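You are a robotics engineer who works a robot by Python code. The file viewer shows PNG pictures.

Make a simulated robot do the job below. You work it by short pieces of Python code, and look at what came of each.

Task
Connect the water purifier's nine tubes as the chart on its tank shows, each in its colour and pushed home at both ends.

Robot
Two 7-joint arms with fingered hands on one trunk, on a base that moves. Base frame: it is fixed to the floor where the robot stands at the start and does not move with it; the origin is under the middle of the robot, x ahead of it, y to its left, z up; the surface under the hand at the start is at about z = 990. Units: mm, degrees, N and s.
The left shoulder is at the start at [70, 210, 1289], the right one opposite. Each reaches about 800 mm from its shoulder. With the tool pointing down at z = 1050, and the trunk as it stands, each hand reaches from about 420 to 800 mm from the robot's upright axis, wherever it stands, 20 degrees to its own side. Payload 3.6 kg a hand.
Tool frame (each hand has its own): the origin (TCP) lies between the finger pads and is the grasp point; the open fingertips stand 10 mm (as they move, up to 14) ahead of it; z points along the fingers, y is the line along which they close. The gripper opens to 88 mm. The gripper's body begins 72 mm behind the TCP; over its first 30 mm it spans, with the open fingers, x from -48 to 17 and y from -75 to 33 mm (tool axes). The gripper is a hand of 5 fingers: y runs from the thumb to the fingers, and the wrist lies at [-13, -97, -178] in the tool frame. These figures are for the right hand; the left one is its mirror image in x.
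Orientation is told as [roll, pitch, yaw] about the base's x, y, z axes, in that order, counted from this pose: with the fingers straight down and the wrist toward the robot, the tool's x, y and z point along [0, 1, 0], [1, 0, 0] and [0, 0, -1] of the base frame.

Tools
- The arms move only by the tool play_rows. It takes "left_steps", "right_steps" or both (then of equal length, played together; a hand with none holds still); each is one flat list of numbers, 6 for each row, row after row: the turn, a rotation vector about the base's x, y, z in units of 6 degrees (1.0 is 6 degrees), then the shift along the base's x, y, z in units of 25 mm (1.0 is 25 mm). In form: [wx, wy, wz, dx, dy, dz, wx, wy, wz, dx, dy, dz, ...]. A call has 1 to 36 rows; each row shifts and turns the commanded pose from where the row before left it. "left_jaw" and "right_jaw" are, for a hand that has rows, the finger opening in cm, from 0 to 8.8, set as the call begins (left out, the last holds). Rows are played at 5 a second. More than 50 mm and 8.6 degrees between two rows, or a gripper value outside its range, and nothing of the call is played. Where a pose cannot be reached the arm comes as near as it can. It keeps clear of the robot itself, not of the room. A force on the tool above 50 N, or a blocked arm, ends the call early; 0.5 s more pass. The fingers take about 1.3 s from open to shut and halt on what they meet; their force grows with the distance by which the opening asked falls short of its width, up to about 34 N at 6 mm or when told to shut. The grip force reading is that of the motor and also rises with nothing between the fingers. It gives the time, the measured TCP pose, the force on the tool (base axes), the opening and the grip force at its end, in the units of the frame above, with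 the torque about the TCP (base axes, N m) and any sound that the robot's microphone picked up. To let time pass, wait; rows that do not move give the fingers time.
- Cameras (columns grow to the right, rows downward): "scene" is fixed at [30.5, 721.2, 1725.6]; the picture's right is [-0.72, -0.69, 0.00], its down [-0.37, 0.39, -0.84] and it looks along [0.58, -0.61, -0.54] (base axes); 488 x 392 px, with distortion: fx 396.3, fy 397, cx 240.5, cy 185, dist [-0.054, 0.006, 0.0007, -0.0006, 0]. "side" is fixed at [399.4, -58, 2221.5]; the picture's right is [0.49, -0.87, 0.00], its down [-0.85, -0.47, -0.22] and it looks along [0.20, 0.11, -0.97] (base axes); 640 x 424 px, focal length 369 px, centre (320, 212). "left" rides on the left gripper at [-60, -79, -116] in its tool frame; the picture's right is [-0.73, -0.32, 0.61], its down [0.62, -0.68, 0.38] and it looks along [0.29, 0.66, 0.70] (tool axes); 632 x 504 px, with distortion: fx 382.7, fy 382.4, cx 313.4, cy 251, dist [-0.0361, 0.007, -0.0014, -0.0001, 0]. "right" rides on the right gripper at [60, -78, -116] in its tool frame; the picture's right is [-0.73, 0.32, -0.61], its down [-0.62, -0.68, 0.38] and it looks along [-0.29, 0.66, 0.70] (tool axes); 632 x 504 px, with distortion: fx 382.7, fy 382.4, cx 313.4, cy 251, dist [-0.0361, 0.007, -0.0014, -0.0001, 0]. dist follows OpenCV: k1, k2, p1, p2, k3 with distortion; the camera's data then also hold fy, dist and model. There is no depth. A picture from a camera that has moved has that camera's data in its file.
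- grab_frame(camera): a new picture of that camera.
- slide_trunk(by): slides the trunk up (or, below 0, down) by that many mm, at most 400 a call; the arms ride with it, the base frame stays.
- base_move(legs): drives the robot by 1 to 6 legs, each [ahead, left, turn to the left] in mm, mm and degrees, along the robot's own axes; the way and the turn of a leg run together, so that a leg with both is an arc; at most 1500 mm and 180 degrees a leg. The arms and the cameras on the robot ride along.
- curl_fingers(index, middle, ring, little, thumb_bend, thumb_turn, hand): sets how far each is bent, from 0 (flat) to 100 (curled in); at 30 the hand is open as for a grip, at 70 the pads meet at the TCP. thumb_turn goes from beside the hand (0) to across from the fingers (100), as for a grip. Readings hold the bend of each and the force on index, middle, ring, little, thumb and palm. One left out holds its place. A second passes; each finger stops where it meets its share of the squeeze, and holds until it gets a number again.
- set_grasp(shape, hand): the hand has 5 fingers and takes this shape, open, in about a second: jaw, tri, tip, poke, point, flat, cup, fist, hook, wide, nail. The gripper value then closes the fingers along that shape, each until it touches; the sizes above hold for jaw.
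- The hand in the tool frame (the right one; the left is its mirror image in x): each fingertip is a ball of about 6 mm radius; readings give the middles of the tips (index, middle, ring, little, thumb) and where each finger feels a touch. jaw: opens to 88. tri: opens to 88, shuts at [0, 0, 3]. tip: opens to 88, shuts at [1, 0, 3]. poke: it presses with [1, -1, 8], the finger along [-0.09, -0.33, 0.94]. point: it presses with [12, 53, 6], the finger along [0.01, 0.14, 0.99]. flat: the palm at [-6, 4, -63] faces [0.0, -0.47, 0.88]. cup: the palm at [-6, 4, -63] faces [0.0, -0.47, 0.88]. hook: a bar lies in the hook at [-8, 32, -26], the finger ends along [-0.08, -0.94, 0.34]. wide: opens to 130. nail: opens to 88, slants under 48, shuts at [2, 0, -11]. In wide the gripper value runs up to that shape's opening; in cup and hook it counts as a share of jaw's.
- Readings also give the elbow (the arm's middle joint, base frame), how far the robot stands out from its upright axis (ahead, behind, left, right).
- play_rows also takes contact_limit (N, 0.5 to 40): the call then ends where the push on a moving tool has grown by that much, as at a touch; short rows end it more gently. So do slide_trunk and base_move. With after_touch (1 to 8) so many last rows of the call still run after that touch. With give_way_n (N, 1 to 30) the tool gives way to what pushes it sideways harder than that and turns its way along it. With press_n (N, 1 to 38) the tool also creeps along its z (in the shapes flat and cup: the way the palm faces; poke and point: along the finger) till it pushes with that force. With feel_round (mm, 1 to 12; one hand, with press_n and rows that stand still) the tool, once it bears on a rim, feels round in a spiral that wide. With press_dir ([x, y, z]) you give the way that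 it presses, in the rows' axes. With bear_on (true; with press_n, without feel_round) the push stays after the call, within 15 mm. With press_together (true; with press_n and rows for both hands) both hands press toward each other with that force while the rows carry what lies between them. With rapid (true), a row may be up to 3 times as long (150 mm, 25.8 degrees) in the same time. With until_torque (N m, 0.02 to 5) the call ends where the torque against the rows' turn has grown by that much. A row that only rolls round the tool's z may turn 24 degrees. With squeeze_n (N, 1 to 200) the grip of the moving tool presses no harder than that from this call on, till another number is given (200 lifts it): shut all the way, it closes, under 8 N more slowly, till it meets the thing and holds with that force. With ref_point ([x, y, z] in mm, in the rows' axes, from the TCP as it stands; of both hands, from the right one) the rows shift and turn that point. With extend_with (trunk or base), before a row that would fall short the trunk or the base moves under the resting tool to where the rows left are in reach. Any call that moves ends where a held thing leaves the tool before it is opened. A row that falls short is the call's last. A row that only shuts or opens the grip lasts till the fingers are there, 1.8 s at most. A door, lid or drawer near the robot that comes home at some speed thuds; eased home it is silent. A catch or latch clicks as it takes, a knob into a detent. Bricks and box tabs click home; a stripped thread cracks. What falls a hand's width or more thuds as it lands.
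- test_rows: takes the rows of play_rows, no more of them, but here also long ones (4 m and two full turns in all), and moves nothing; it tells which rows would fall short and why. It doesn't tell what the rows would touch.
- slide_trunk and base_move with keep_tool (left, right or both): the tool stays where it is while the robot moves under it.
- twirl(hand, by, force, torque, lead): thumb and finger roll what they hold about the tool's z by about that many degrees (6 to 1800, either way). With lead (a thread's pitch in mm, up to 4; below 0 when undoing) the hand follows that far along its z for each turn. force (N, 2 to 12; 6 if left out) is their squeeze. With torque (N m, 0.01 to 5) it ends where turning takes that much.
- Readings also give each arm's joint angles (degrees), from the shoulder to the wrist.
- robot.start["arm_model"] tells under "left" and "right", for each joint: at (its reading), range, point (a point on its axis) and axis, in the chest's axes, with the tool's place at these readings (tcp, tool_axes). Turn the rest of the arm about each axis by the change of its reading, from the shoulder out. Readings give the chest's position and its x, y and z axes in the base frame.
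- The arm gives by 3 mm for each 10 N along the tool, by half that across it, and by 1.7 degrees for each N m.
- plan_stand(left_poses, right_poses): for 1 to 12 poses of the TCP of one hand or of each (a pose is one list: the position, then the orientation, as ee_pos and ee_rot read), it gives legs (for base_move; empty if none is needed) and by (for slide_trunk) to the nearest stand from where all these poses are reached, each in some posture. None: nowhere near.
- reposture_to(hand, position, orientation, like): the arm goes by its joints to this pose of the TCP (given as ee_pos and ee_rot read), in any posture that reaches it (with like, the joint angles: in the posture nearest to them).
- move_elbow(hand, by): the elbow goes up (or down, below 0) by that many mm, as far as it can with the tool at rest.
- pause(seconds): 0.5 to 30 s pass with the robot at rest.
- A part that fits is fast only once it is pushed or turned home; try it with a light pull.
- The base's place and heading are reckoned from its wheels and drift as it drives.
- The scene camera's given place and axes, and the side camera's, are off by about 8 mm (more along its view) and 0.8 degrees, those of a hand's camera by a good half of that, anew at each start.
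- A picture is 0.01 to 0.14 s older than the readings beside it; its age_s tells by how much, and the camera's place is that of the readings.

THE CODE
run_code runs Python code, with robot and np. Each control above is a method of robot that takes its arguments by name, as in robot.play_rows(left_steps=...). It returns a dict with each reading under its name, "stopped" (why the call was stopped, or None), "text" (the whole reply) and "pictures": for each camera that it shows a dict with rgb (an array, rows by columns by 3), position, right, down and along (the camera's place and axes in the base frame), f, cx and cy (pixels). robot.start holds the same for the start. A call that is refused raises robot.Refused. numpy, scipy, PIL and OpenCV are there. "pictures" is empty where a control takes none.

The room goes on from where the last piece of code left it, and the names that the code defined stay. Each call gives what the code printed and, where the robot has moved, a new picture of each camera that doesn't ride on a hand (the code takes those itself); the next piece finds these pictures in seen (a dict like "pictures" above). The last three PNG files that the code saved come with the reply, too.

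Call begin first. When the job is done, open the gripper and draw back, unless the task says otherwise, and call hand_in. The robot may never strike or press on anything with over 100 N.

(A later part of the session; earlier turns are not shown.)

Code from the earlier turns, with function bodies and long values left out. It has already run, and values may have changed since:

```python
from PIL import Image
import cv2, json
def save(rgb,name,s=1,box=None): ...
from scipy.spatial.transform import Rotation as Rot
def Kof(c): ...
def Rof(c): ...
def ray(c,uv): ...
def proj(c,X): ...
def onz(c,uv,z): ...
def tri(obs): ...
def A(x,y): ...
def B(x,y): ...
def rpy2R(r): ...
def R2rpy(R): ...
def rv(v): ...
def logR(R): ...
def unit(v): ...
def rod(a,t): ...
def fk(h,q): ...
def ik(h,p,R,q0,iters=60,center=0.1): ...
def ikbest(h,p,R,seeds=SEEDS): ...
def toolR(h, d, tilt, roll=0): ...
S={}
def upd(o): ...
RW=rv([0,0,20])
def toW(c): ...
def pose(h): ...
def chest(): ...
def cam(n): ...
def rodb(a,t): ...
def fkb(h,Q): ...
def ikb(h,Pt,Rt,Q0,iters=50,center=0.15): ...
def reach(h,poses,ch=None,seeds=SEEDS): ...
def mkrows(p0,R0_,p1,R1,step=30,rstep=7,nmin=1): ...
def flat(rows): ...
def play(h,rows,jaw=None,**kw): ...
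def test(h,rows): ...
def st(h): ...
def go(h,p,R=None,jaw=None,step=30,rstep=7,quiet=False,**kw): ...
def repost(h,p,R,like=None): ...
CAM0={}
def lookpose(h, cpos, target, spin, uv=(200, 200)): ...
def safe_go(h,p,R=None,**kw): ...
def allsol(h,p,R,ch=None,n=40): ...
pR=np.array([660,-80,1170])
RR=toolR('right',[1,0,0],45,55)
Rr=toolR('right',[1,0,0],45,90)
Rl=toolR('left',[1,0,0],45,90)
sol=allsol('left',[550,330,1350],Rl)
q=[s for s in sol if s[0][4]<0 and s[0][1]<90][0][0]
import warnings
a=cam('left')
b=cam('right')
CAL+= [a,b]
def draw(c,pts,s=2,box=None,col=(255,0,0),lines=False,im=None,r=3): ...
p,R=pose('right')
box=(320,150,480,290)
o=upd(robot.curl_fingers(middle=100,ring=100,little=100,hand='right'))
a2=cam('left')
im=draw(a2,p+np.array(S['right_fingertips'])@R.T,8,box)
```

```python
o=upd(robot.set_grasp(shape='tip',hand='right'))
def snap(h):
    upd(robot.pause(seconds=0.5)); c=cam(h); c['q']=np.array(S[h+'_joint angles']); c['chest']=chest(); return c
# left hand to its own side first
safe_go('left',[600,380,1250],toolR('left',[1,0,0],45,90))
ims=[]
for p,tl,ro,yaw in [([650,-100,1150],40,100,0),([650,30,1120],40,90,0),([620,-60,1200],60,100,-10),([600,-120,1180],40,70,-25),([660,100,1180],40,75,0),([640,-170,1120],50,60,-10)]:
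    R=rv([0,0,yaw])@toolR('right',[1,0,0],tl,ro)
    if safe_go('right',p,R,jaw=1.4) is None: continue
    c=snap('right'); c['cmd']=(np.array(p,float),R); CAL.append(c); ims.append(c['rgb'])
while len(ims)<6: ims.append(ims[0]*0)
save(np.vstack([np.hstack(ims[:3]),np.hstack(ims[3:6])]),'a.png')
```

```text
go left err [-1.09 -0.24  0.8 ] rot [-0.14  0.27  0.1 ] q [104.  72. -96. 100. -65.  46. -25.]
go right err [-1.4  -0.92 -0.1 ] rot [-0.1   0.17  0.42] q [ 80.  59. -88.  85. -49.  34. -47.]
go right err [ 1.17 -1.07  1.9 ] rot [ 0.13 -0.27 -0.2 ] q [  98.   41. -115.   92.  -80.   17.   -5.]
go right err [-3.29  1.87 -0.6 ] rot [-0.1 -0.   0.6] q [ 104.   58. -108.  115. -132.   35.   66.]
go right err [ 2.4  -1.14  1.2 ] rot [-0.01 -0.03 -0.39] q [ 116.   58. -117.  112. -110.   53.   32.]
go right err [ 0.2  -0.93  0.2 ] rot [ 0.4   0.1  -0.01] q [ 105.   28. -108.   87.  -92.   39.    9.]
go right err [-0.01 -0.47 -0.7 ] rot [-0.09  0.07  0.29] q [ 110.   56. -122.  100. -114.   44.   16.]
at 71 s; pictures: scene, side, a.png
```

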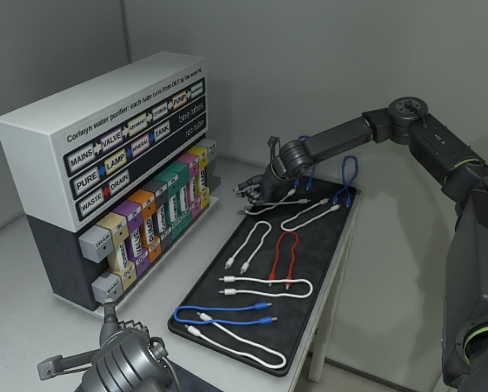

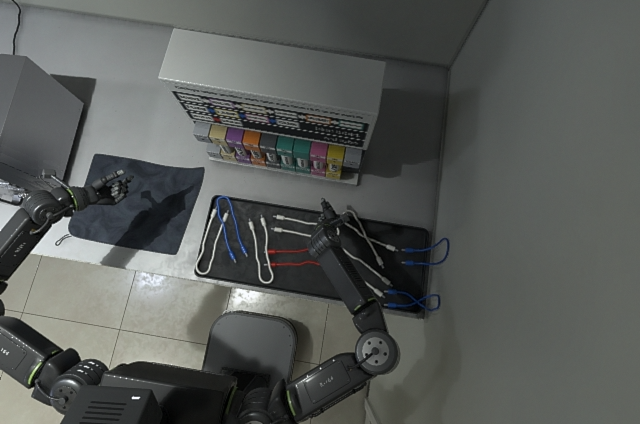

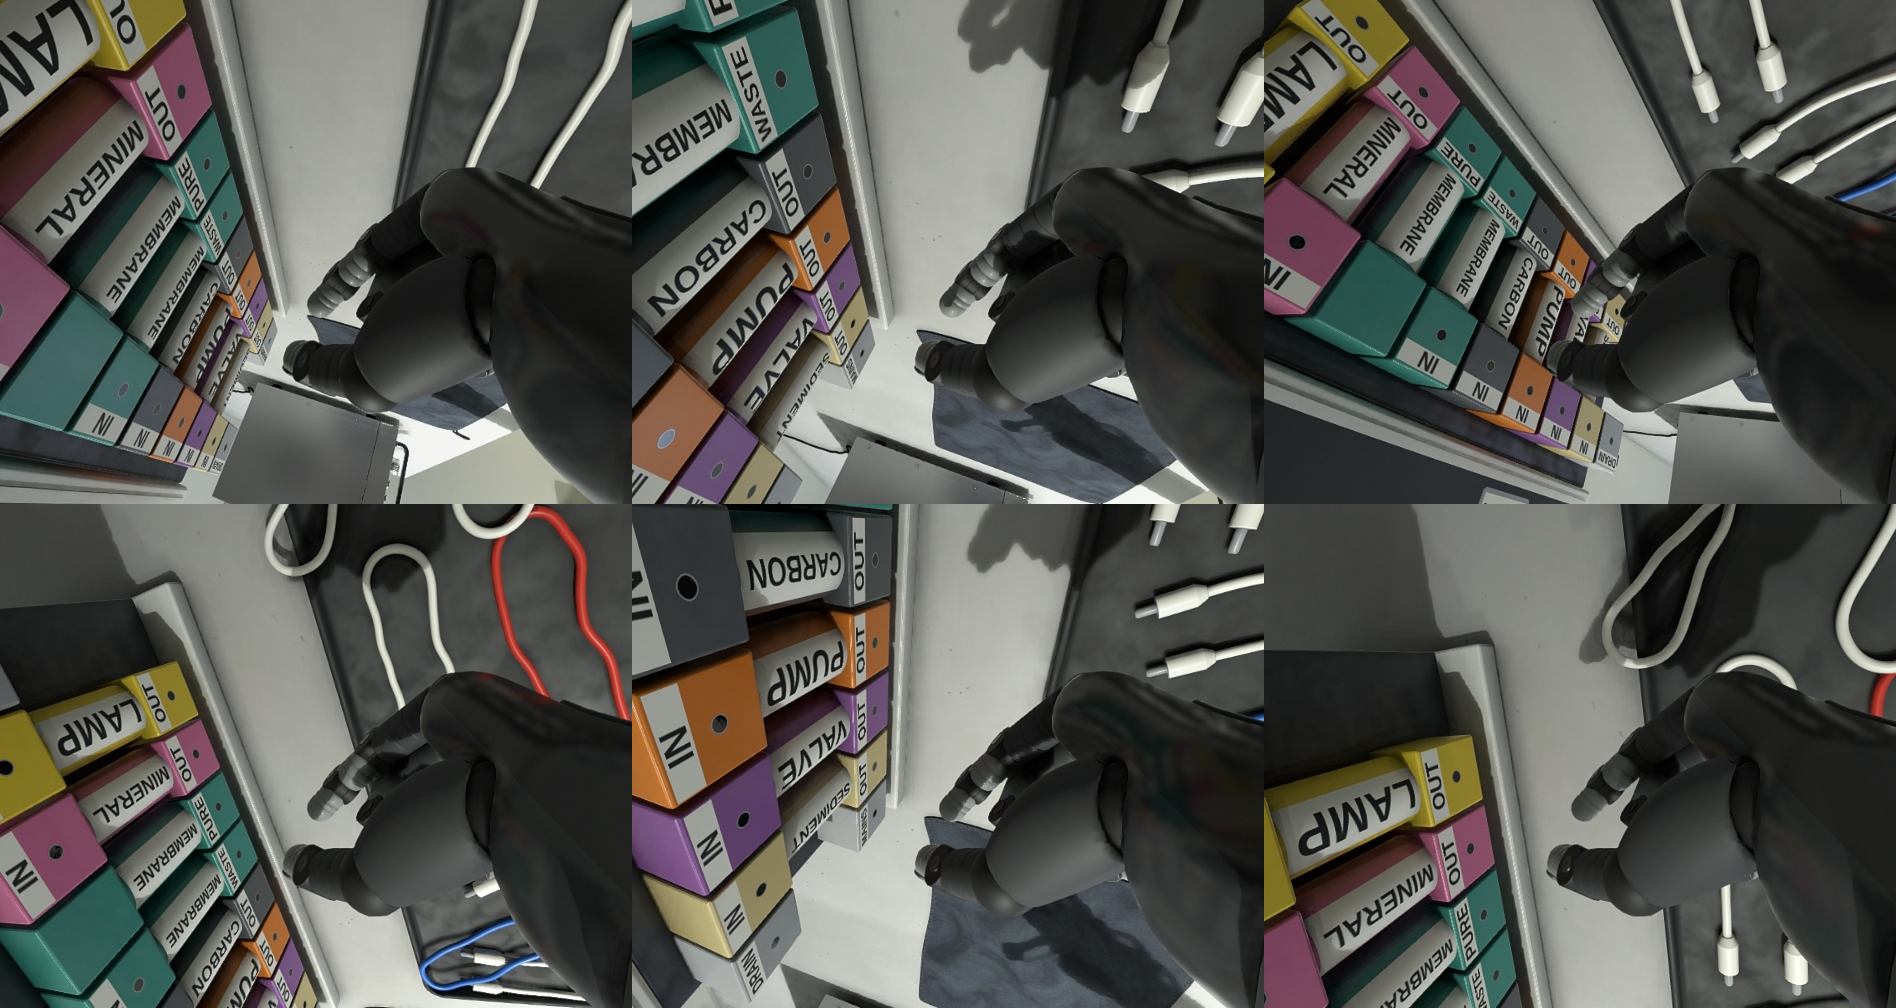

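```python
safe_go('right',[600,-230,1280],toolR('right',[1,0,0],45,90))
ims=[]
for p,tl,ro,yaw in [([650,200,1150],40,100,0),([650,80,1130],40,90,0),([620,160,1200],60,100,10),([600,200,1190],40,70,25),([660,130,1180],40,70,0),([630,270,1130],50,60,15)]:
    R=rv([0,0,yaw])@toolR('left',[1,0,0],tl,ro)
    if safe_go('left',p,R,jaw=1.4) is None: continue
    c=snap('left'); c['cmd']=(np.array(p,float),R); CAL.append(c); ims.append(c['rgb'])
while len(ims)<6: ims.append(ims[0]*0)
save(np.vstack([np.hstack(ims[:3]),np.hstack(ims[3:6])]),'a.png')
```

```text
go right err [-0.96 -0.06  1.6 ] rot [-0.3  -0.01 -0.2 ] q [ 113.   74. -103.   88.  -54.   54.  -38.]
go left err [-1.87  0.41 -1.7 ] rot [ 0.1  -0.03 -0.1 ] q [  89.   48. -101.   92.  -67.   20.  -20.]
go left err [ 2.65  0.96 -0.5 ] rot [-0.09 -0.05  0.  ] q [ 102.   25. -118.   88. -102.   16.   28.]
go left err [-1.6  -0.06  1.7 ] rot [-0.08 -0.12  0.21] q [  97.   40.  -99.  112. -140.   50.   80.]
go left err [-0.33 -0.57 -0.3 ] rot [ 0.33 -0.   -0.42] q [ 110.   38. -107.  110. -114.   63.   49.]
go left err [-0.26  2.02  1.2 ] rot [-0.6   0.06  0.41] q [ 102.   30. -102.   87.  -96.   48.    7.]
go left err [ 1.94 -2.4   0.3 ] rot [ 0.3   0.03 -0.11] q [ 106.   42. -114.  105. -122.   60.   40.]
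at 87 s; pictures: scene, side, a.png
```

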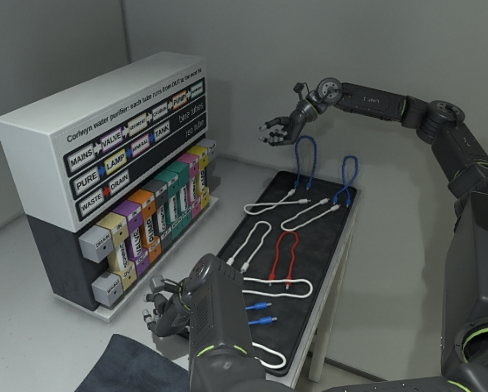

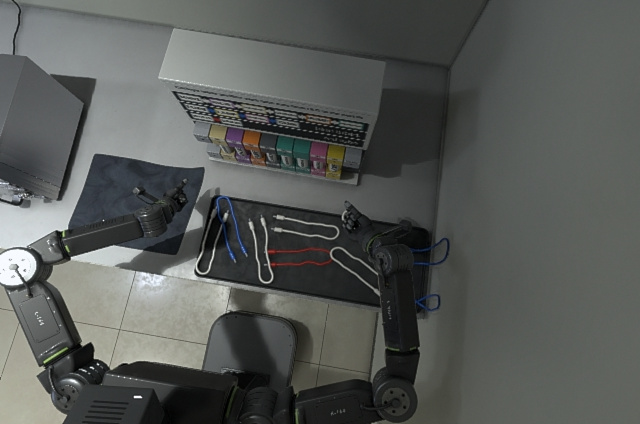

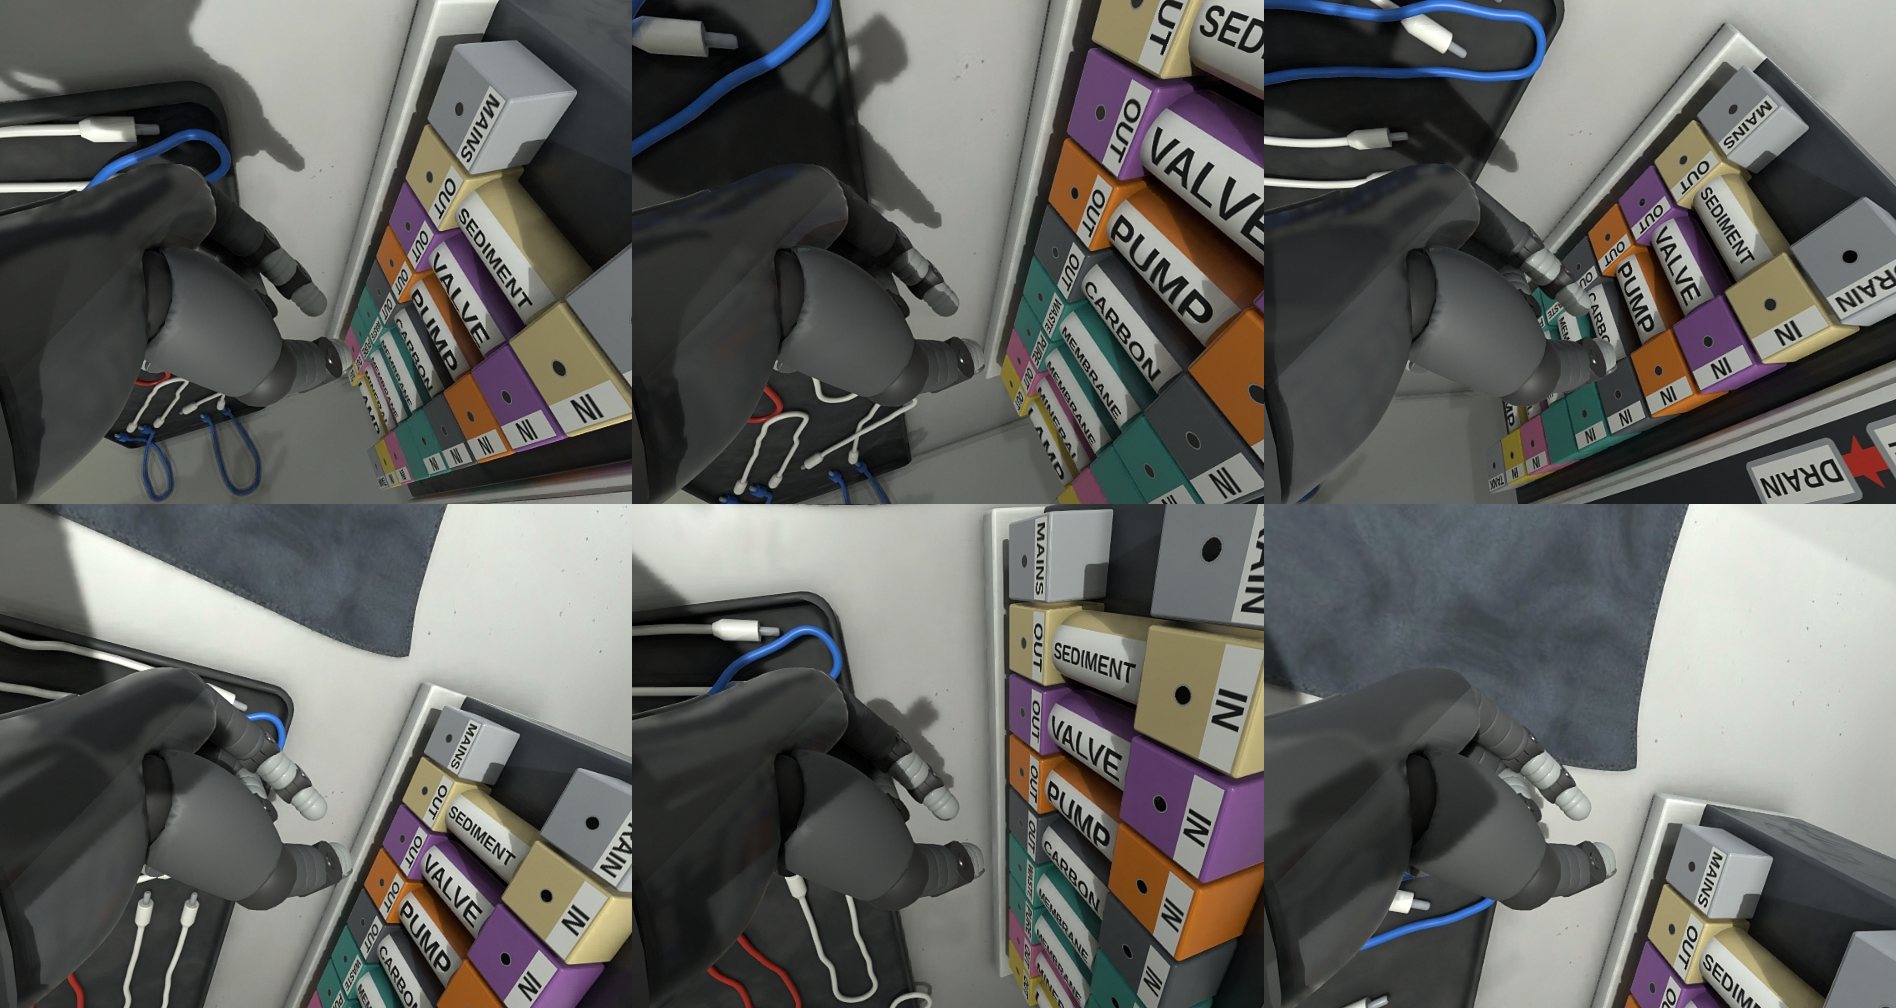

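```python
from scipy.optimize import least_squares
NAMES=[f'T{i}' for i in range(10) if i!=6]+[f'B{i}' for i in range(9)]
PUR=np.array([755,221,1047,0,0,0,50,135.])  # B0 position, rotvec, pitch, height
def purR(P_=None): P_=PUR if P_ is None else P_; return rv(P_[3:6])
def port(n,P_=None):
    P_=PUR if P_ is None else P_
    return P_[:3]+purR(P_)@np.array([0,-P_[6]*int(n[1]),P_[7]*(n[0]=='T')])
def rect(c,X0,ex,ey,w,hh,res=4):
    xs=np.arange(-w*res,w*res+1)/res; ys=np.arange(-hh*res,hh*res+1)/res
    gx,gy=np.meshgrid(xs,ys); X=X0+gx[...,None]*ex+gy[...,None]*ey
    K,d=Kof(c); Xc=(X-c['position'])@Rof(c); z=np.maximum(Xc[...,2],1); x=Xc[...,0]/z; y=Xc[...,1]/z; r2=np.minimum(x*x+y*y,3)
    f=1+d[0]*r2+d[1]*r2*r2; xd=x*f+2*d[2]*x*y+d[3]*(r2+2*x*x); yd=y*f+d[2]*(r2+2*y*y)+2*d[3]*x*y
    return cv2.remap(np.asarray(c['rgb']).astype(np.uint8),(K[0,0]*xd+K[0,2]).astype(np.float32),(K[1,1]*yd+K[1,2]).astype(np.float32),cv2.INTER_CUBIC)
def findhole(c,n,rad=12,res=4):
    X0=port(n); Rp=purR(); ex=-Rp[:,1]; ey=-Rp[:,2]
    uv=proj(c,X0)[0]; dv=X0-c['position']; dist=np.linalg.norm(dv)
    if dv@c['along']<0.5*dist or not(8<uv[0]<624 and 8<uv[1]<496): return None
    if 383/dist*(dv@Rp[:,0])/dist*8<2.6: return None
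    im=rect(c,X0,ex,ey,rad+9,rad+9,res).astype(np.float32)
    k=np.arange(-9*res,9*res+1)/res; r=np.hypot(*np.meshgrid(k,k))
    ki=np.clip((3.6-r)*res+.5,0,1); ko=((r>5.8)&(r<8.2))*1.; ki/=ki.sum(); ko/=ko.sum()
    mi=cv2.filter2D(im,-1,ki); mo=cv2.filter2D(im,-1,ko); vo=(cv2.filter2D(im*im,-1,ko)-mo*mo).sum(2)
    s=np.linalg.norm(mi-mo,axis=2)/np.sqrt(np.maximum(vo,0)+30); m=9*res; s=s[m:-m,m:-m]
    j,i=np.unravel_index(s.argmax(),s.shape)
    if s.max()<2.5 or min(i,j)==0 or max(i,j)==s.shape[0]-1: return None
    bg=mo[j+m,i+m]; pt=im[j:j+2*m+1,i:i+2*m+1]; dd=np.linalg.norm(pt-bg,axis=2); lev=np.median(dd[r<3])
    w=np.clip((dd/lev-.3)/.4,0,1)*(r<6); gx,gy=np.meshgrid(k,k)
    off=np.array([i/res-rad+(w*gx).sum()/w.sum(), j/res-rad+(w*gy).sum()/w.sum()])
    return proj(c,X0+off[0]*ex+off[1]*ey)[0], s.max(), off, 2*np.sqrt(w.sum()/np.pi)/res
for c in CAL:
    c['obs']={}
    for n in NAMES:
        f=findhole(c,n)
        if f: c['obs'][n]=f
    print(c['name'],{n:(np.round(f[2]).astype(int).tolist(),round(f[3],1)) for n,f in c['obs'].items()})
```

```text
left {'T0': ([0, -5], np.float32(7.1)), 'T1': ([1, -3], np.float32(7.2)), 'T2': ([1, -1], np.float32(6.2)), 'T3': ([2, 0], np.float32(7.4)), 'T4': ([4, 2], np.float32(7.7)), 'B0': ([0, -8], np.float32(7.4)), 'B1': ([1, -6], np.float32(7.4))}
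right {'T2': ([8, -11], np.float32(6.4)), 'T3': ([7, -10], np.float32(6.7)), 'T4': ([7, -9], np.float32(5.8)), 'T5': ([6, -7], np.float32(6.6)), 'T7': ([7, -5], np.float32(6.8)), 'T8': ([8, -4], np.float32(7.0)), 'T9': ([10, -3], np.float32(7.2)), 'B6': ([7, -11], np.float32(6.9)), 'B7': ([8, -9], np.float32(7.4))}
right {'T3': ([6, -11], np.float32(7.4)), 'T5': ([3, -10], np.float32(6.5)), 'T7': ([3, -9], np.float32(6.8)), 'B8': ([4, -12], np.float32(7.3))}
right {'T2': ([4, -4], np.float32(6.5)), 'T3': ([2, -4], np.float32(6.6)), 'T4': ([1, -4], np.float32(7.4)), 'T5': ([1, -4], np.float32(7.8)), 'T7': ([1, -3], np.float32(7.1)), 'T8': ([2, -3], np.float32(8.1)), 'T9': ([3, -3], np.float32(7.2)), 'B1': ([7, -11], np.float32(6.9)), 'B2': ([5, -10], np.float32(6.5)), 'B3': ([3, -9], np.float32(6.9)), 'B4': ([2, -9], np.float32(6.6)), 'B5': ([1, -7], np.float32(6.5)), 'B6': ([1, -6], np.float32(6.7)), 'B7': ([2, -5], np.float32(7.0))}
left {'T2': ([4, -7], np.float32(6.7)), 'T3': ([4, -5], np.float32(7.2)), 'T4': ([5, -3], np.float32(6.3)), 'T5': ([8, -1], np.float32(6.6)), 'B5': ([8, -2], np.float32(6.8))}
right {'T5': ([-6, -2], np.float32(7.4)), 'T7': ([-2, 0], np.float32(7.3)), 'T8': ([1, 1], np.float32(7.8)), 'B2': ([-7, -7], np.float32(6.7)), 'B3': ([-7, -5], np.float32(7.4)), 'B5': ([-6, 0], np.float32(7.0)), 'B6': ([-5, 2], np.float32(6.9)), 'B7': ([-2, 4], np.float32(7.4)), 'B8': ([2, 7], np.float32(8.0))}
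right {'T2': ([-11, -6], np.float32(6.8)), 'T5': ([-12, -6], np.float32(9.2)), 'B6': ([-11, -4], np.float32(7.5)), 'B7': ([-9, -3], np.float32(7.3))}
right {'T1': ([-3, -8], np.float32(7.4)), 'T2': ([-4, -8], np.float32(7.6)), 'T3': ([-5, -8], np.float32(8.6)), 'B0': ([-2, -12], np.float32(7.0)), 'B1': ([-4, -11], np.float32(6.9)), 'B2': ([-5, -10], np.float32(6.5)), 'B3': ([-5, -9], np.float32(7.5)), 'B4': ([-4, -8], np.float32(8.5)), 'B5': ([-3, -7], np.float32(7.8))}
right {'T0': ([-4, -7], np.float32(6.9)), 'T1': ([-5, -7], np.float32(7.3)), 'T2': ([-6, -7], np.float32(6.5)), 'T3': ([-6, -7], np.float32(7.2)), 'T4': ([-6, -6], np.float32(8.2)), 'T5': ([-6, -6], np.float32(6.9)), 'T7': ([-3, -5], np.float32(7.2)), 'B1': ([-6, -11], np.float32(7.1)), 'B3': ([-7, -9], np.float32(7.1)), 'B4': ([-6, -8], np.float32(6.6)), 'B5': ([-6, -7], np.float32(6.7)), 'B6': ([-5, -6], np.float32(6.9)), 'B7': ([-4, -5], np.float32(7.2)), 'B8': ([-2, -5], np.float32(7.7))}
right {'T5': ([-6, -4], np.float32(8.7)), 'T7': ([-4, -2], np.float32(7.3)), 'B2': ([-8, -7], np.float32(6.6)), 'B3': ([-8, -6], np.float32(7.1)), 'B4': ([-8, -6], np.float32(6.6)), 'B5': ([-7, -4], np.float32(6.9)), 'B6': ([-6, -3], np.float32(6.8)), 'B7': ([-5, -1], np.float32(7.3)), 'B8': ([-2, 0], np.float32(7.6))}
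right {'T0': ([0, -8], np.float32(7.0)), 'T1': ([-2, -7], np.float32(7.1)), 'T2': ([-3, -6], np.float32(6.7)), 'T3': ([-3, -5], np.float32(8.1)), 'T4': ([-2, -5], np.float32(8.1)), 'B1': ([-3, -11], np.float32(7.3)), 'B2': ([-3, -8], np.float32(6.7)), 'B3': ([-3, -7], np.float32(7.3)), 'B4': ([-2, -4], np.float32(8.8))}
right {'B5': ([-8, -3], np.float32(6.9)), 'B6': ([-7, -2], np.float32(7.1)), 'B7': ([-5, 0], np.float32(7.4)), 'B8': ([-3, 1], np.float32(7.8))}
left {'T1': ([0, -10], np.float32(7.3)), 'T2': ([2, -10], np.float32(7.0)), 'T3': ([5, -10], np.float32(7.5)), 'T4': ([9, -10], np.float32(7.4))}
left {'T4': ([6, -9], np.float32(8.6)), 'T5': ([10, -9], np.float32(7.6)), 'B4': ([5, -12], np.float32(8.4)), 'B5': ([9, -10], np.float32(7.0))}
left {'T0': ([1, -10], np.float32(6.9)), 'T1': ([1, -10], np.float32(7.2)), 'T2': ([1, -10], np.float32(6.9)), 'T3': ([2, -9], np.float32(7.5)), 'T4': ([4, -9], np.float32(7.8)), 'T5': ([7, -9], np.float32(6.9))}
left {'T0': ([1, -11], np.float32(6.9)), 'T1': ([1, -10], np.float32(7.1)), 'T2': ([2, -9], np.float32(6.8)), 'B4': ([5, -11], np.float32(6.5)), 'B5': ([8, -10], np.float32(6.7)), 'B6': ([12, -9], np.float32(6.9))}
left {'T0': ([0, -10], np.float32(6.9)), 'T1': ([0, -9], np.float32(7.1)), 'T2': ([1, -8], np.float32(6.9)), 'T3': ([2, -7], np.float32(7.4)), 'T4': ([6, -6], np.float32(7.2)), 'B5': ([9, -7], np.float32(7.0))}
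left {}
at 87 s; pictures: none, as the robot has not moved
```

```python
for c in CAL: c['raw']=(np.array(c['position']),Rof(c))
HE={'left':np.zeros(6),'right':np.zeros(6)}
def corr(c,he=None,d=None):
    p,R=c['raw']; he=HE[c['name']] if he is None else he
    p2=p+R@he[:3]; R2=R@rv(he[3:])
    if d is not None: p2=p2+d[:3]; R2=rv(d[3:])@R2
    return p2,R2
def setcam(c,p,R): c['position']=p; c['right'],c['down'],c['along']=R.T; return c
def projp(c,p,R,X):
    K,d=Kof(c); return cv2.projectPoints((np.atleast_2d(X)-p)@R,np.zeros(3),np.zeros(3),K,d)[0][:,0]
def BA(free=False,sp=1.0,sr=0.15):
    V=[c for c in CAL if len(c['obs'])>=3]
    def un(x):
        pts={n:port(n,x[12:20])+(x[20+6*len(V):].reshape(-1,3)[i] if free else 0) for i,n in enumerate(NAMES)}
        return {'left':x[:6],'right':x[6:12]},x[12:20],x[20:20+6*len(V)].reshape(-1,6),pts
    def f(x):
        he,pu,D,pts=un(x); r=[]
        for c,d in zip(V,D):
            p,R=corr(c,he[c['name']],d)
            r.append(((projp(c,p,R,np.array([pts[n] for n in c['obs']]))-np.array([o[0] for o in c['obs'].values()]))/.3).ravel())
        r+= [(D/np.array([sp]*3+[sr]*3)).ravel(),x[:12]/np.array(([4]*3+[.6]*3)*2),x[20+6*len(V):]/5]
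        return np.concatenate(r)
    x0=np.r_[HE['left'],HE['right'],PUR,np.zeros(6*len(V)),np.zeros(54*free)]
    s=least_squares(f,x0,loss='soft_l1',f_scale=2,max_nfev=40)
    he,pu,D,pts=un(s.x); nobs=sum(len(c['obs']) for c in V)
    print('he',he,'pur',pu,'rms px',np.sqrt(np.mean(s.fun[:2*nobs]**2))*.3,'Dstd',D.std(0))
    return he,pu,D,pts,V
he,pu,D,pts,V=BA(False)
HE.update(he); PUR=pu
for c in CAL:
    setcam(c,*corr(c)); c['obs']={}
    for n in NAMES:
        f=findhole(c,n,6)
        if f: c['obs'][n]=f
he,pu,D,pts,V=BA(True)
for n in NAMES: print(n,pts[n],pts[n]-port(n,pu))
```

```text
he {'left': array([ 0.94,  1.26, -0.52,  0.4 , -0.26, -0.36]), 'right': array([-1.47, -0.52, -0.49,  0.03, -0.39,  0.08])} pur [ 757.61  220.15 1060.54    0.     -0.03   -1.41   49.94  129.93] rms px 0.08709514145053963 Dstd [0.46 0.66 0.56 0.03 0.03 0.04]
he {'left': array([ 0.88,  1.3 , -0.69,  0.39, -0.25, -0.37]), 'right': array([-1.49, -0.56, -0.71,  0.02, -0.38,  0.08])} pur [ 757.57  220.35 1060.53    0.02   -0.01   -1.38   49.97  130.04] rms px 0.07177258101988729 Dstd [0.42 0.62 0.61 0.03 0.03 0.04]
T0 [ 757.67  220.29 1190.46] [ 0.13 -0.01 -0.12]
T1 [ 756.36  170.35 1190.54] [ 0.03  0.01 -0.01]
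T2 [ 755.05  120.38 1190.53] [-0.08 -0.01 -0.  ]
T3 [ 753.9    70.46 1190.53] [-0.03  0.01  0.02]
T4 [ 752.72   20.54 1190.49] [-0.    0.05  0.  ]
T5 [ 751.48  -29.4  1190.5 ] [-0.04  0.06  0.03]
T7 [ 749.08 -129.28 1190.49] [-0.03  0.08  0.06]
T8 [ 747.82 -179.25 1190.41] [-0.08  0.06  0.01]
T9 [ 746.83 -229.35 1190.38] [ 0.12 -0.09  0.  ]
B0 [ 757.52  220.29 1060.57] [-0.05 -0.06  0.04]
B1 [ 756.42  170.37 1060.55] [ 0.05 -0.03  0.04]
B2 [ 755.09  120.45 1060.57] [-0.07 -0.    0.08]
B3 [ 753.97   70.49 1060.5 ] [ 0.01 -0.01  0.03]
B4 [ 752.88   20.59 1060.38] [ 0.12  0.05 -0.06]
B5 [ 751.51  -29.38 1060.44] [-0.04  0.02  0.02]
B6 [ 750.28  -79.37 1060.47] [-0.06 -0.02  0.06]
B7 [ 749.09 -129.34 1060.36] [-0.05 -0.04 -0.02]
B8 [ 748.04 -179.34 1060.17] [ 0.1  -0.08 -0.19]
at 87 s; pictures: none, as the robot has not moved
```

```python
he,pu,D,pts,V=BA(False)
HE.update(he); PUR=pu; PUR[6:]=[50,130]
for c,d in zip(V,D): setcam(c,*corr(c,d=d))
for h in HE:
    T=[c['Rt'].T@(c['raw'][0]-c['tcp']) for c in CAL if c['name']==h]; Rs=Rot.from_matrix([c['Rt'].T@c['raw'][1] for c in CAL if c['name']==h])
    CAM0[h]=(np.array([60 if h=='right' else -60,-78 if h=='right' else -79,-116.]),Rs.mean().as_matrix()); print(h,np.mean(T,0),np.std(T,0),np.degrees((Rs*Rs.mean().inv()).as_rotvec()).std(0))
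for c in V:
    if 'q' in c:
        cp,cR=c['chest']; pf,Rf,_,_=fk(c['name'],c['q']); p,R=corr(c,np.zeros(6),D[[id(x) for x in V].index(id(c))])
        t,Rc=CAM0[c['name']]; pt=p-R@Rc.T@t
        print(c['name'],'read-true',c['tcp']-pt,'fk-true',cR@pf+cp-pt,'cmd-true',c['cmd'][0]-pt)
EX=np.array([0,-1.,0]);EY=np.array([-1.,0,0])
print([(i,c['name']) for i,c in enumerate(CAL)])
ims=[rect(CAL[i],np.array([580,0,1005.]),EX,EY,70,70,4) for i in [3,5,7,8,10,1]]
save(np.vstack([np.hstack(ims[:3]),np.hstack(ims[3:6])]),'a.png')
```

```text
he {'left': array([ 0.94,  1.3 , -0.72,  0.39, -0.26, -0.35]), 'right': array([-1.48, -0.49, -0.64,  0.02, -0.38,  0.09])} pur [ 757.59  220.27 1060.61    0.01   -0.01   -1.42   49.95  129.97] rms px 0.08329120079159509 Dstd [0.45 0.65 0.62 0.03 0.03 0.04]
left [ -60.24  -77.92 -115.74] [0.85 0.85 0.86] [0.07 0.05 0.05]
right [  59.92  -78.04 -115.51] [0.65 1.37 0.88] [0.08 0.1  0.07]
right read-true [ 0.14 -0.37 -1.3 ] fk-true [-3.28  0.04  0.02] cmd-true [ 1.85 -0.63  0.2 ]
right read-true [ 0.23 -1.45 -0.15] fk-true [-3.24 -0.79  0.13] cmd-true [-0.92 -0.92 -2.05]
right read-true [-1.27  0.44 -0.63] fk-true [-1.85 -0.61  0.87] cmd-true [ 1.87 -1.27 -0.23]
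right read-true [-0.07  0.57 -0.01] fk-true [-2.31  0.05  0.39] cmd-true [-2.18  1.6  -1.11]
right read-true [-0.26 -0.53 -0.66] fk-true [-2.4  -0.12  0.06] cmd-true [-0.57  0.12 -0.56]
right read-true [ 0.17 -0.77 -0.66] fk-true [-1.61  0.05  0.58] cmd-true [ 0.25  0.2  -0.16]
left read-true [-0.74  0.1   1.11] fk-true [-1.24  1.2   1.1 ] cmd-true [ 0.91 -0.02  2.71]
left read-true [1.01 0.17 0.7 ] fk-true [-1.2  -0.07  2.36] cmd-true [-1.55 -0.82  1.2 ]
left read-true [-0.29  0.46  1.51] fk-true [-3.03  0.5   2.41] cmd-true [ 1.6   0.41 -0.19]
left read-true [ 0.25 -0.77  1.17] fk-true [-2.64 -0.51  3.53] cmd-true [ 0.67 -0.23  1.67]
left read-true [-1.16  0.18  1.43] fk-true [-2.58 -0.8   3.46] cmd-true [-0.86 -1.74  0.23]
left read-true [ 0.65 -1.15  1.89] fk-true [-2.28 -1.59  2.83] cmd-true [-1.22  1.43  1.69]
[(0, 'left'), (1, 'right'), (2, 'right'), (3, 'right'), (4, 'left'), (5, 'right'), (6, 'right'), (7, 'right'), (8, 'right'), (9, 'right'), (10, 'right'), (11, 'right'), (12, 'left'), (13, 'left'), (14, 'left'), (15, 'left'), (16, 'left'), (17, 'left')]
at 87 s; pictures: a.png
```

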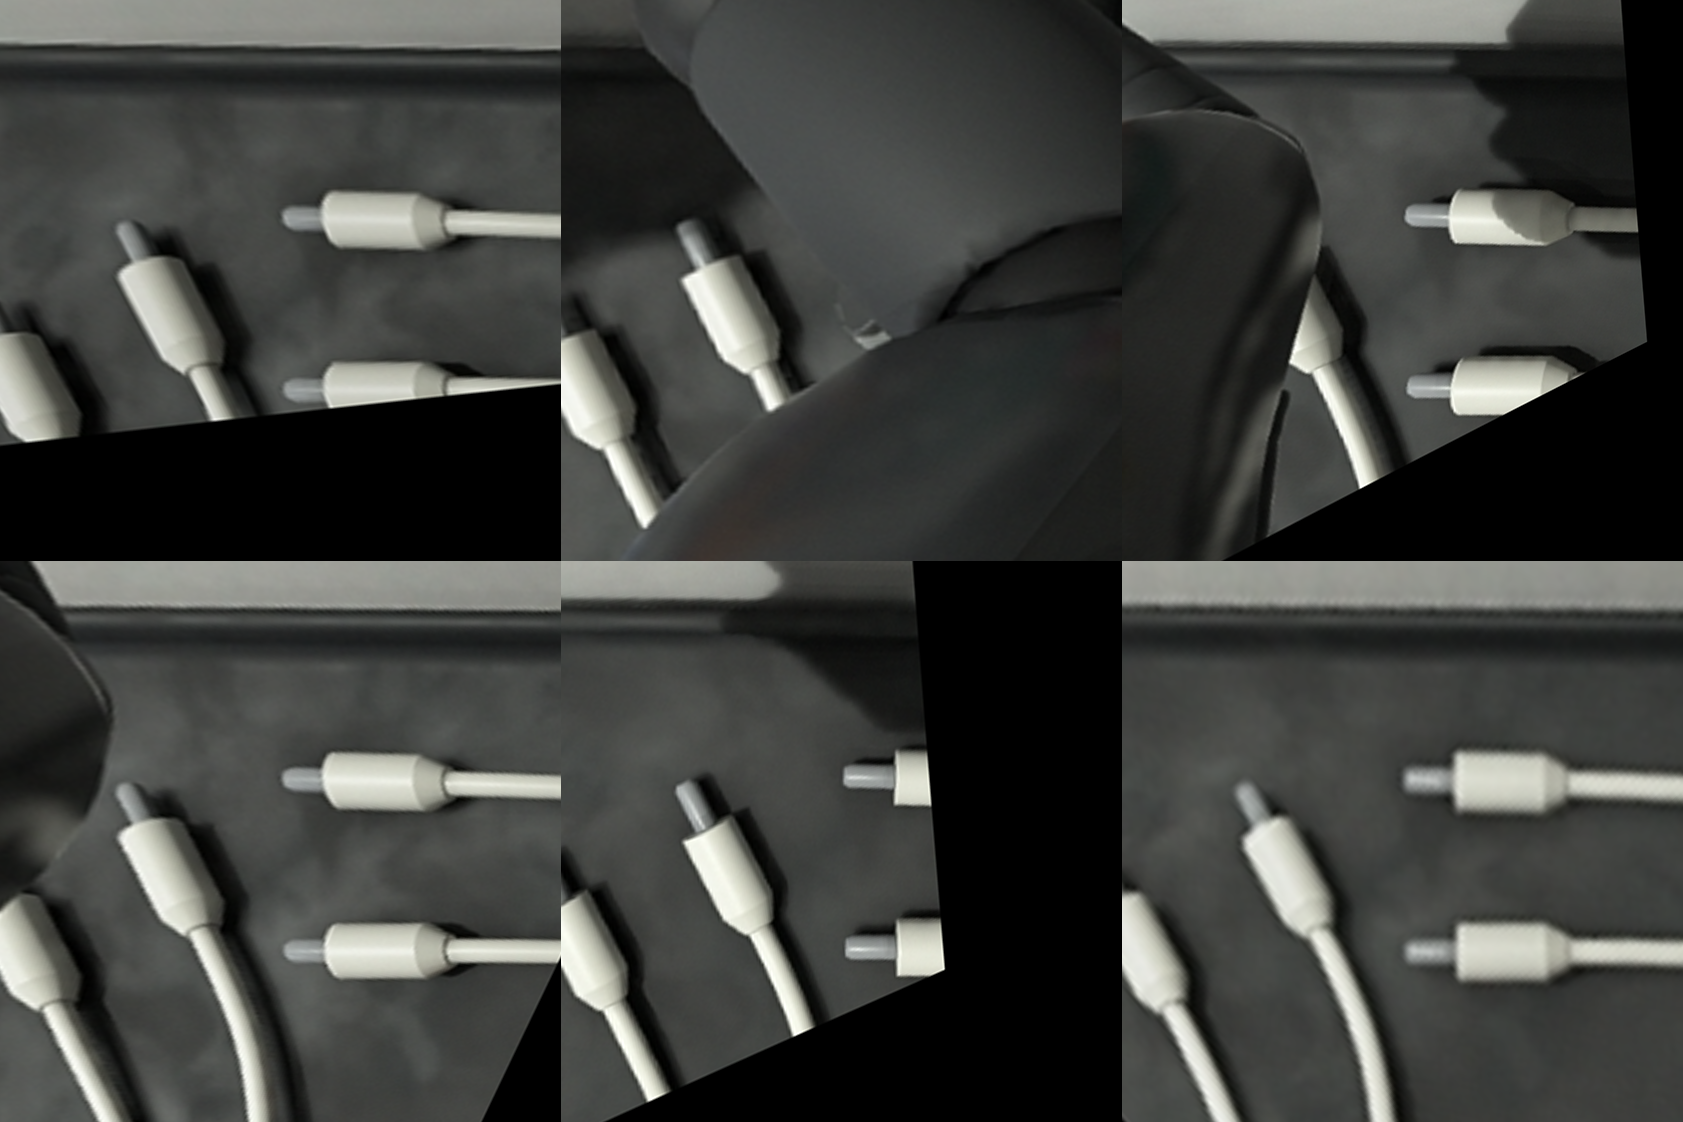

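```python
from scipy.ndimage import map_coordinates
LS,LB,RB,RS=12.,22.,7.,3.
def silh(c,O,d,held=False):
    # outline points (3D) with outward 3D normals; O = centre of the body's front face
    v=unit(O-c['position']); n=unit(np.cross(v,d)); m=np.cross(d,n); m=m if m@v<0 else -m   # m: toward camera
    pts=[];ns=[]; front=(v@d)<0; k=abs(v@d)/np.sqrt(1-(v@d)**2)
    for sg in(1,-1):
        for s in np.arange(-1,-LB,-2.):
            pts.append((s,sg*RB,0));ns.append((0,sg,0))
        for s in np.arange(1.5+(0 if front else k*6.3),LS-2,1.):
            pts.append((s,sg*RS,0));ns.append((0,sg,0))
        if not held:
            for s in (-24,-26,-28): pts.append((s,sg*(RB+(s+LB)*3/8),0));ns.append((-.35,sg,0))
    sm=-1 if front else 1
    for a in [-70,-55,-40,40,55,70]+([] if front else [-15,0,15]):
        t=np.radians(a); pts.append((0,RB*np.sin(t),sm*RB*np.cos(t))); ns.append((1,0,0))
    for a in [-40,-20,0,20,40]:
        t=np.radians(a); pts.append((LS,2.*np.sin(t),sm*2.*np.cos(t))); ns.append((1,0,0))
    Bm=np.array([d,n,m]); return O+np.array(pts)@Bm, np.array(ns,float)@Bm
def dirof(yaw,pit): y,p=np.radians([yaw,pit]); return np.array([np.cos(y)*np.cos(p),np.sin(y)*np.cos(p),np.sin(p)])
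def yp(d): return np.degrees(np.arctan2(d[1],d[0])),np.degrees(np.arcsin(d[2]))
def fimg(c):
    if 'fi' not in c: c['fi']=cv2.GaussianBlur(np.sqrt(np.asarray(c['rgb']).astype(np.float32))*16,(0,0),.6)
    return c['fi']
def samp(c,uv):
    im=fimg(c); return np.stack([map_coordinates(im[...,k],[uv[...,1],uv[...,0]],order=1,mode='nearest') for k in range(3)],-1)
def edges2d(c,O,d,held):
    X,N=silh(c,O,d,held); a=proj(c,X); b=proj(c,X+N*.1); n=b-a; n/=np.linalg.norm(n,axis=1,keepdims=True); return a,n
def escore(c,O,d,held=False,w=1.):
    a,n=edges2d(c,O,d,held); g=np.linalg.norm(samp(c,a+n*w)-samp(c,a-n*w),axis=-1); return np.mean(np.sqrt(g))
def fitplug(cs,O,d,prior=None,held=False,rads=(3,2,1.2,.8),verbose=True):
    O=np.array(O,float); d=unit(d); e1=unit(np.cross(d,[0.01,0.02,1.])); e2=np.cross(e1,d)
    def un(x): return O+x[:3],unit(d+np.radians(x[3])*e1+np.radians(x[4])*e2)
    x=np.zeros(5)
    for rad in rads:
        Oc,dc=un(x); T=[]
        for c in cs:
            a,n=edges2d(c,Oc,dc,held); pxmm=383/np.linalg.norm(Oc-c['position']); Rr=max(1.5,rad*pxmm)
            t=np.arange(-Rr,Rr+.01,.125); uv=a[:,None]+t[None,:,None]*n[:,None]
            g=np.linalg.norm(samp(c,uv+.6*n[:,None])-samp(c,uv-.6*n[:,None]),axis=-1)
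            j=(g*np.exp(-.5*(t/Rr)**2)).argmax(1); gm=g[np.arange(len(j)),j]
            ok=(j>0)&(j<len(t)-1)&(gm>8)&(a[:,0]>3)&(a[:,0]<628)&(a[:,1]>3)&(a[:,1]<500)
            T.append((a+t[j][:,None]*n,n,ok*np.minimum(1,gm/30),len(a),Oc.copy(),dc.copy()))
        def f(x):
            Oc,dc=un(x); r=[]
            for c,(b,n,w,na,O1,d1) in zip(cs,T):
                X,_=silh(c,O1,d1,held); ax=np.cross(d1,dc); X=Oc+(X-O1)@Rot.from_rotvec(ax).as_matrix().T
                r.append(((proj(c,X)-b)*n).sum(1)*w/.5)
            r.append(x/np.array([20,20,20,30,30]))
            if prior: r.append(np.array(prior(Oc,dc)))
            return np.concatenate(r)
        nE=sum(t[3] for t in T)
        s=least_squares(f,x,loss=lambda z:rob(z,nE),max_nfev=15); x=s.x
    Oc,dc=un(x); w=np.concatenate([t[2] for t in T]); inl=np.mean((np.abs(s.fun[:nE])<1.5)&(w>0))
    if verbose: print('plug O',Oc,'yaw,pitch',np.round(yp(dc),1),'inliers %.2f'%inl)
    return Oc,dc,inl
def rob(z,nE):
    r=np.array([z,np.ones_like(z),np.zeros_like(z)]); zz=z[:nE]; r[:,:nE]=[np.log1p(zz),1/(1+zz),-1/(1+zz)**2]; return r
def showplug(cs,O,d,held=False,half=45,s=5,extra=None):
    ims=[]
    for c in cs:
        u=np.round(proj(c,O-5*d)[0]).astype(int); hh=int(max(25,min(80,32*383/np.linalg.norm(O-c['position'])))); box=(u[0]-hh,u[1]-hh,u[0]+hh,u[1]+hh)
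        im=draw(c,silh(c,O,d,held)[0],480/(2*hh),box,(255,0,255),r=1)
        if extra is not None: im=draw(c,extra,480/(2*hh),box,(0,255,0),im=im,r=3)
        ims.append(cv2.resize(im,(480,480)))
    return np.hstack(ims)
cs=[CAL[i] for i in [3,7,8]]
O,d,_=fitplug(cs,[595,-12,1005],dirof(89,0))
a1=showplug(cs,O,d)
cs=[CAL[i] for i in [5,8,10]]
O2,d2,_=fitplug(cs,[585,32,1005],dirof(28,0))
save(np.vstack([a1,showplug(cs,O2,d2)]),'a.png')
```

```text
plug O [ 595.81  -12.95 1002.92] yaw,pitch [88.7  4.2] inliers 0.93
plug O [ 583.19   33.78 1003.25] yaw,pitch [26.9  1.6] inliers 0.93
at 87 s; pictures: a.png
```

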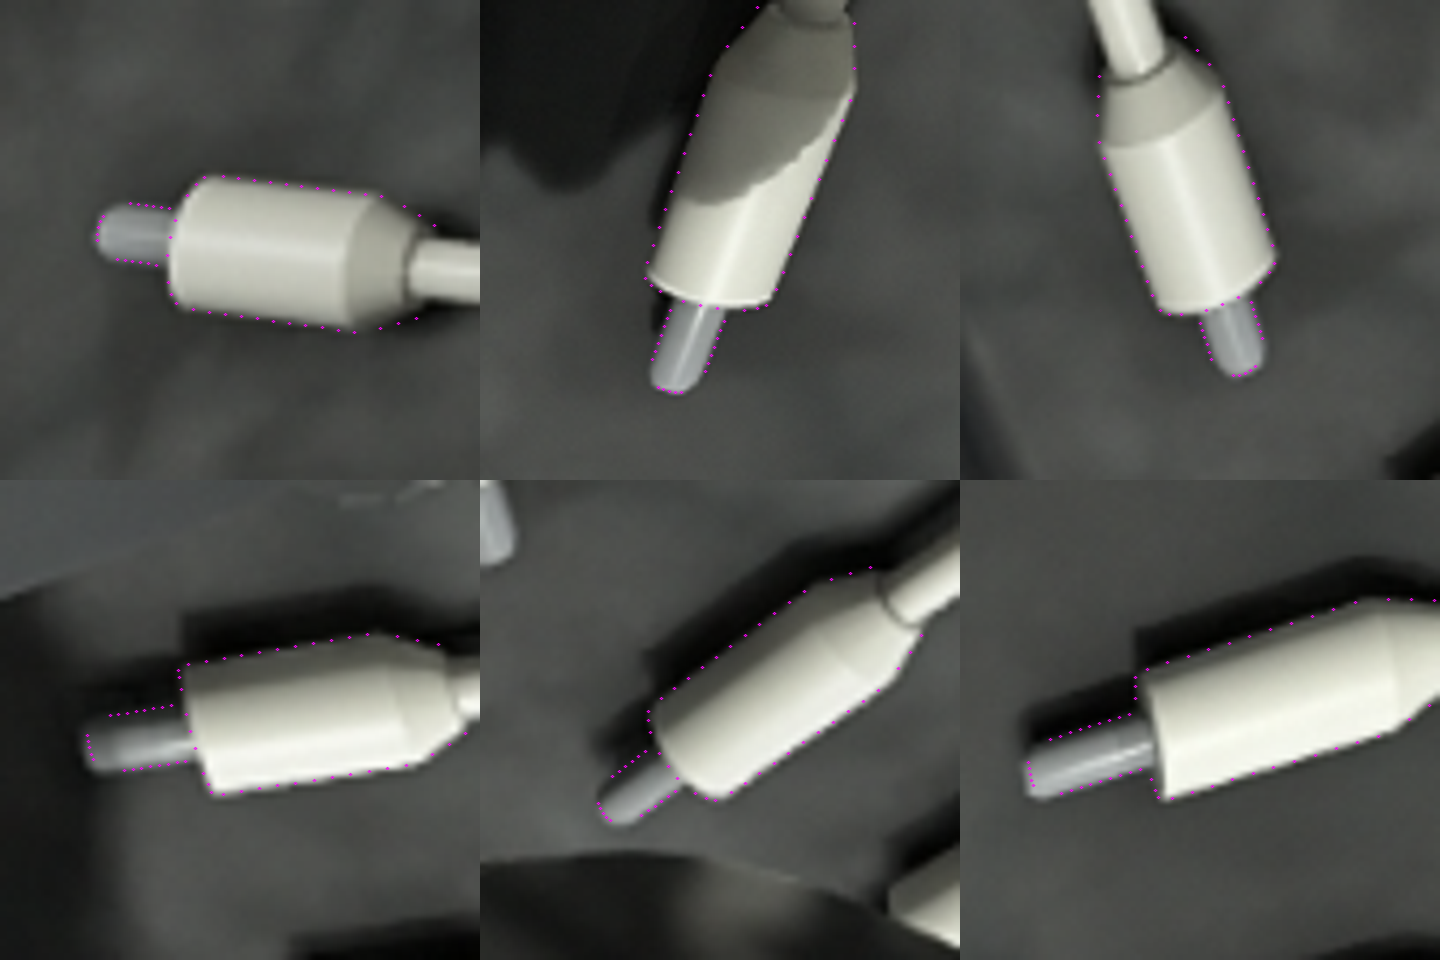

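```python
LS,LB=12.3,21.3
CAM0['left']=(np.array([-60,-78.,-116]),CAM0['left'][1])
EST={h:pose(h) for h in('left','right')}
OFFS=np.zeros(3)
def camfromtool(h,p,R):
    t,Rc=CAM0[h]; he=HE[h]; Rr=R@Rc; return p+R@t+Rr@he[:3], Rr@rv(he[3:])
def toolfromcam(h,pc,Rcam):
    t,Rc=CAM0[h]; he=HE[h]; Rr=Rcam@rv(he[3:]).T; R=Rr@Rc.T; return pc-Rr@he[:3]-R@t,R
def snap(h,wait=.5):
    if wait: upd(robot.pause(seconds=wait))
    c=cam(h); t,Rc=CAM0[h]; R=Rof(c)@Rc.T; p=c['position']-R@t; pr,_=pose(h)
    if np.linalg.norm(pr-p)<4: p=.6*p+.4*pr
    c['tp'],c['tR']=p,R; EST[h]=(p,R); setcam(c,*camfromtool(h,p,R)); c['tips']=np.array(S[h+'_fingertips']); return c
def go(h,p,R=None,jaw=None,step=30,rstep=7,quiet=True,check=True,nmin=1,**kw):
    p0,R0_=EST[h]; pm,Rm=pose(h)
    if np.linalg.norm(pm-p0)>6 or np.linalg.norm(logR(Rm@R0_.T))>2.5: p0,R0_=pm,Rm
    if R is None: R=R0_
    p=np.array(p,float)
    rows=mkrows(p0,R0_,p,R,step,rstep,nmin)
    if check and (np.linalg.norm(p-p0)>15 or np.linalg.norm(logR(R@R0_.T))>4):
        t=test(h,mkrows(p0,R0_,p,R,45,8.4)[:36])
        if 'every row is in reach' not in t['text']: raise RuntimeError('NOT REACHABLE '+t['text'].split('\n')[0])
    o=play(h,rows,jaw,**kw)
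    p1,R1=pose(h); e=p1-p; er=logR(R1@R.T); bad=np.linalg.norm(e)>4 or np.linalg.norm(er)>2
    EST[h]=(p1,R1) if (bad or o['stopped']) else (p,R)
    if not quiet or bad: print('go',h,'err',e,'rot',er,'q',np.round(S[h+'_joint angles']))
    if o['stopped'] and 'contact_limit' not in kw: raise RuntimeError('stopped '+o['text'])
    return o
def rel(h,d,**kw): return go(h,EST[h][0]+np.array(d,float),EST[h][1],**kw)
def F(h): return RW.T@np.array(S.get(h+'_mean force') if False else S[h+'_wrist_force'])
TILT=40; GS=12.; PINCH=np.array([0,0,2.8])
def pickpose(h,O,d,tilt=None,gs=None):
    R=toolR(h,d,TILT if tilt is None else tilt,0); return O-(GS if gs is None else gs)*d-R@PINCH,R
def flatprior(z=1002.7,sz=.5,sp=2.): return lambda O,d:[(O[2]-10*d[2]-z)/sz,(yp(d)[1]-1)/sp]
go('left',[600,330,1250],toolR('left',[1,0,0],45,90))
O,d=np.array([595.8,-13,1002.7]),dirof(88.7,0)
p,R=pickpose('right',O,d)
go('right',[p[0],p[1]-40,1200],R,jaw=2.6,quiet=False)
go('right',p+[0,0,50],R,quiet=False)
c=snap('right')
O,d,_=fitplug([c],O,d,flatprior())
st('right')
save(c['rgb'],'a.png',1.5); save(showplug([c],O,d),'b.png')
```

```text
go right err [ 0.49  1.1  -0.7 ] rot [-0.11 -0.3  -0.1 ] q [ 105.   58. -103.   99.  -83.   36. -126.]
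go right err [ 0.    1.29 -1.84] rot [-0.  -0.1  0. ] q [  91.   52. -110.   98. -110.   19. -104.]
plug O [ 594.73  -13.59 1002.65] yaw,pitch [85.7 -0.1] inliers 0.47
right p [ 595.49  -25.51 1052.9 ] q [  91.   51. -110.   98. -110.   19. -104.] elb [ 280.43 -325.65 1281.1 ] F [0.42 0.27 0.2 ] open 27.3 grip 0.1
at 95 s; pictures: scene, side, a.png, b.png
```

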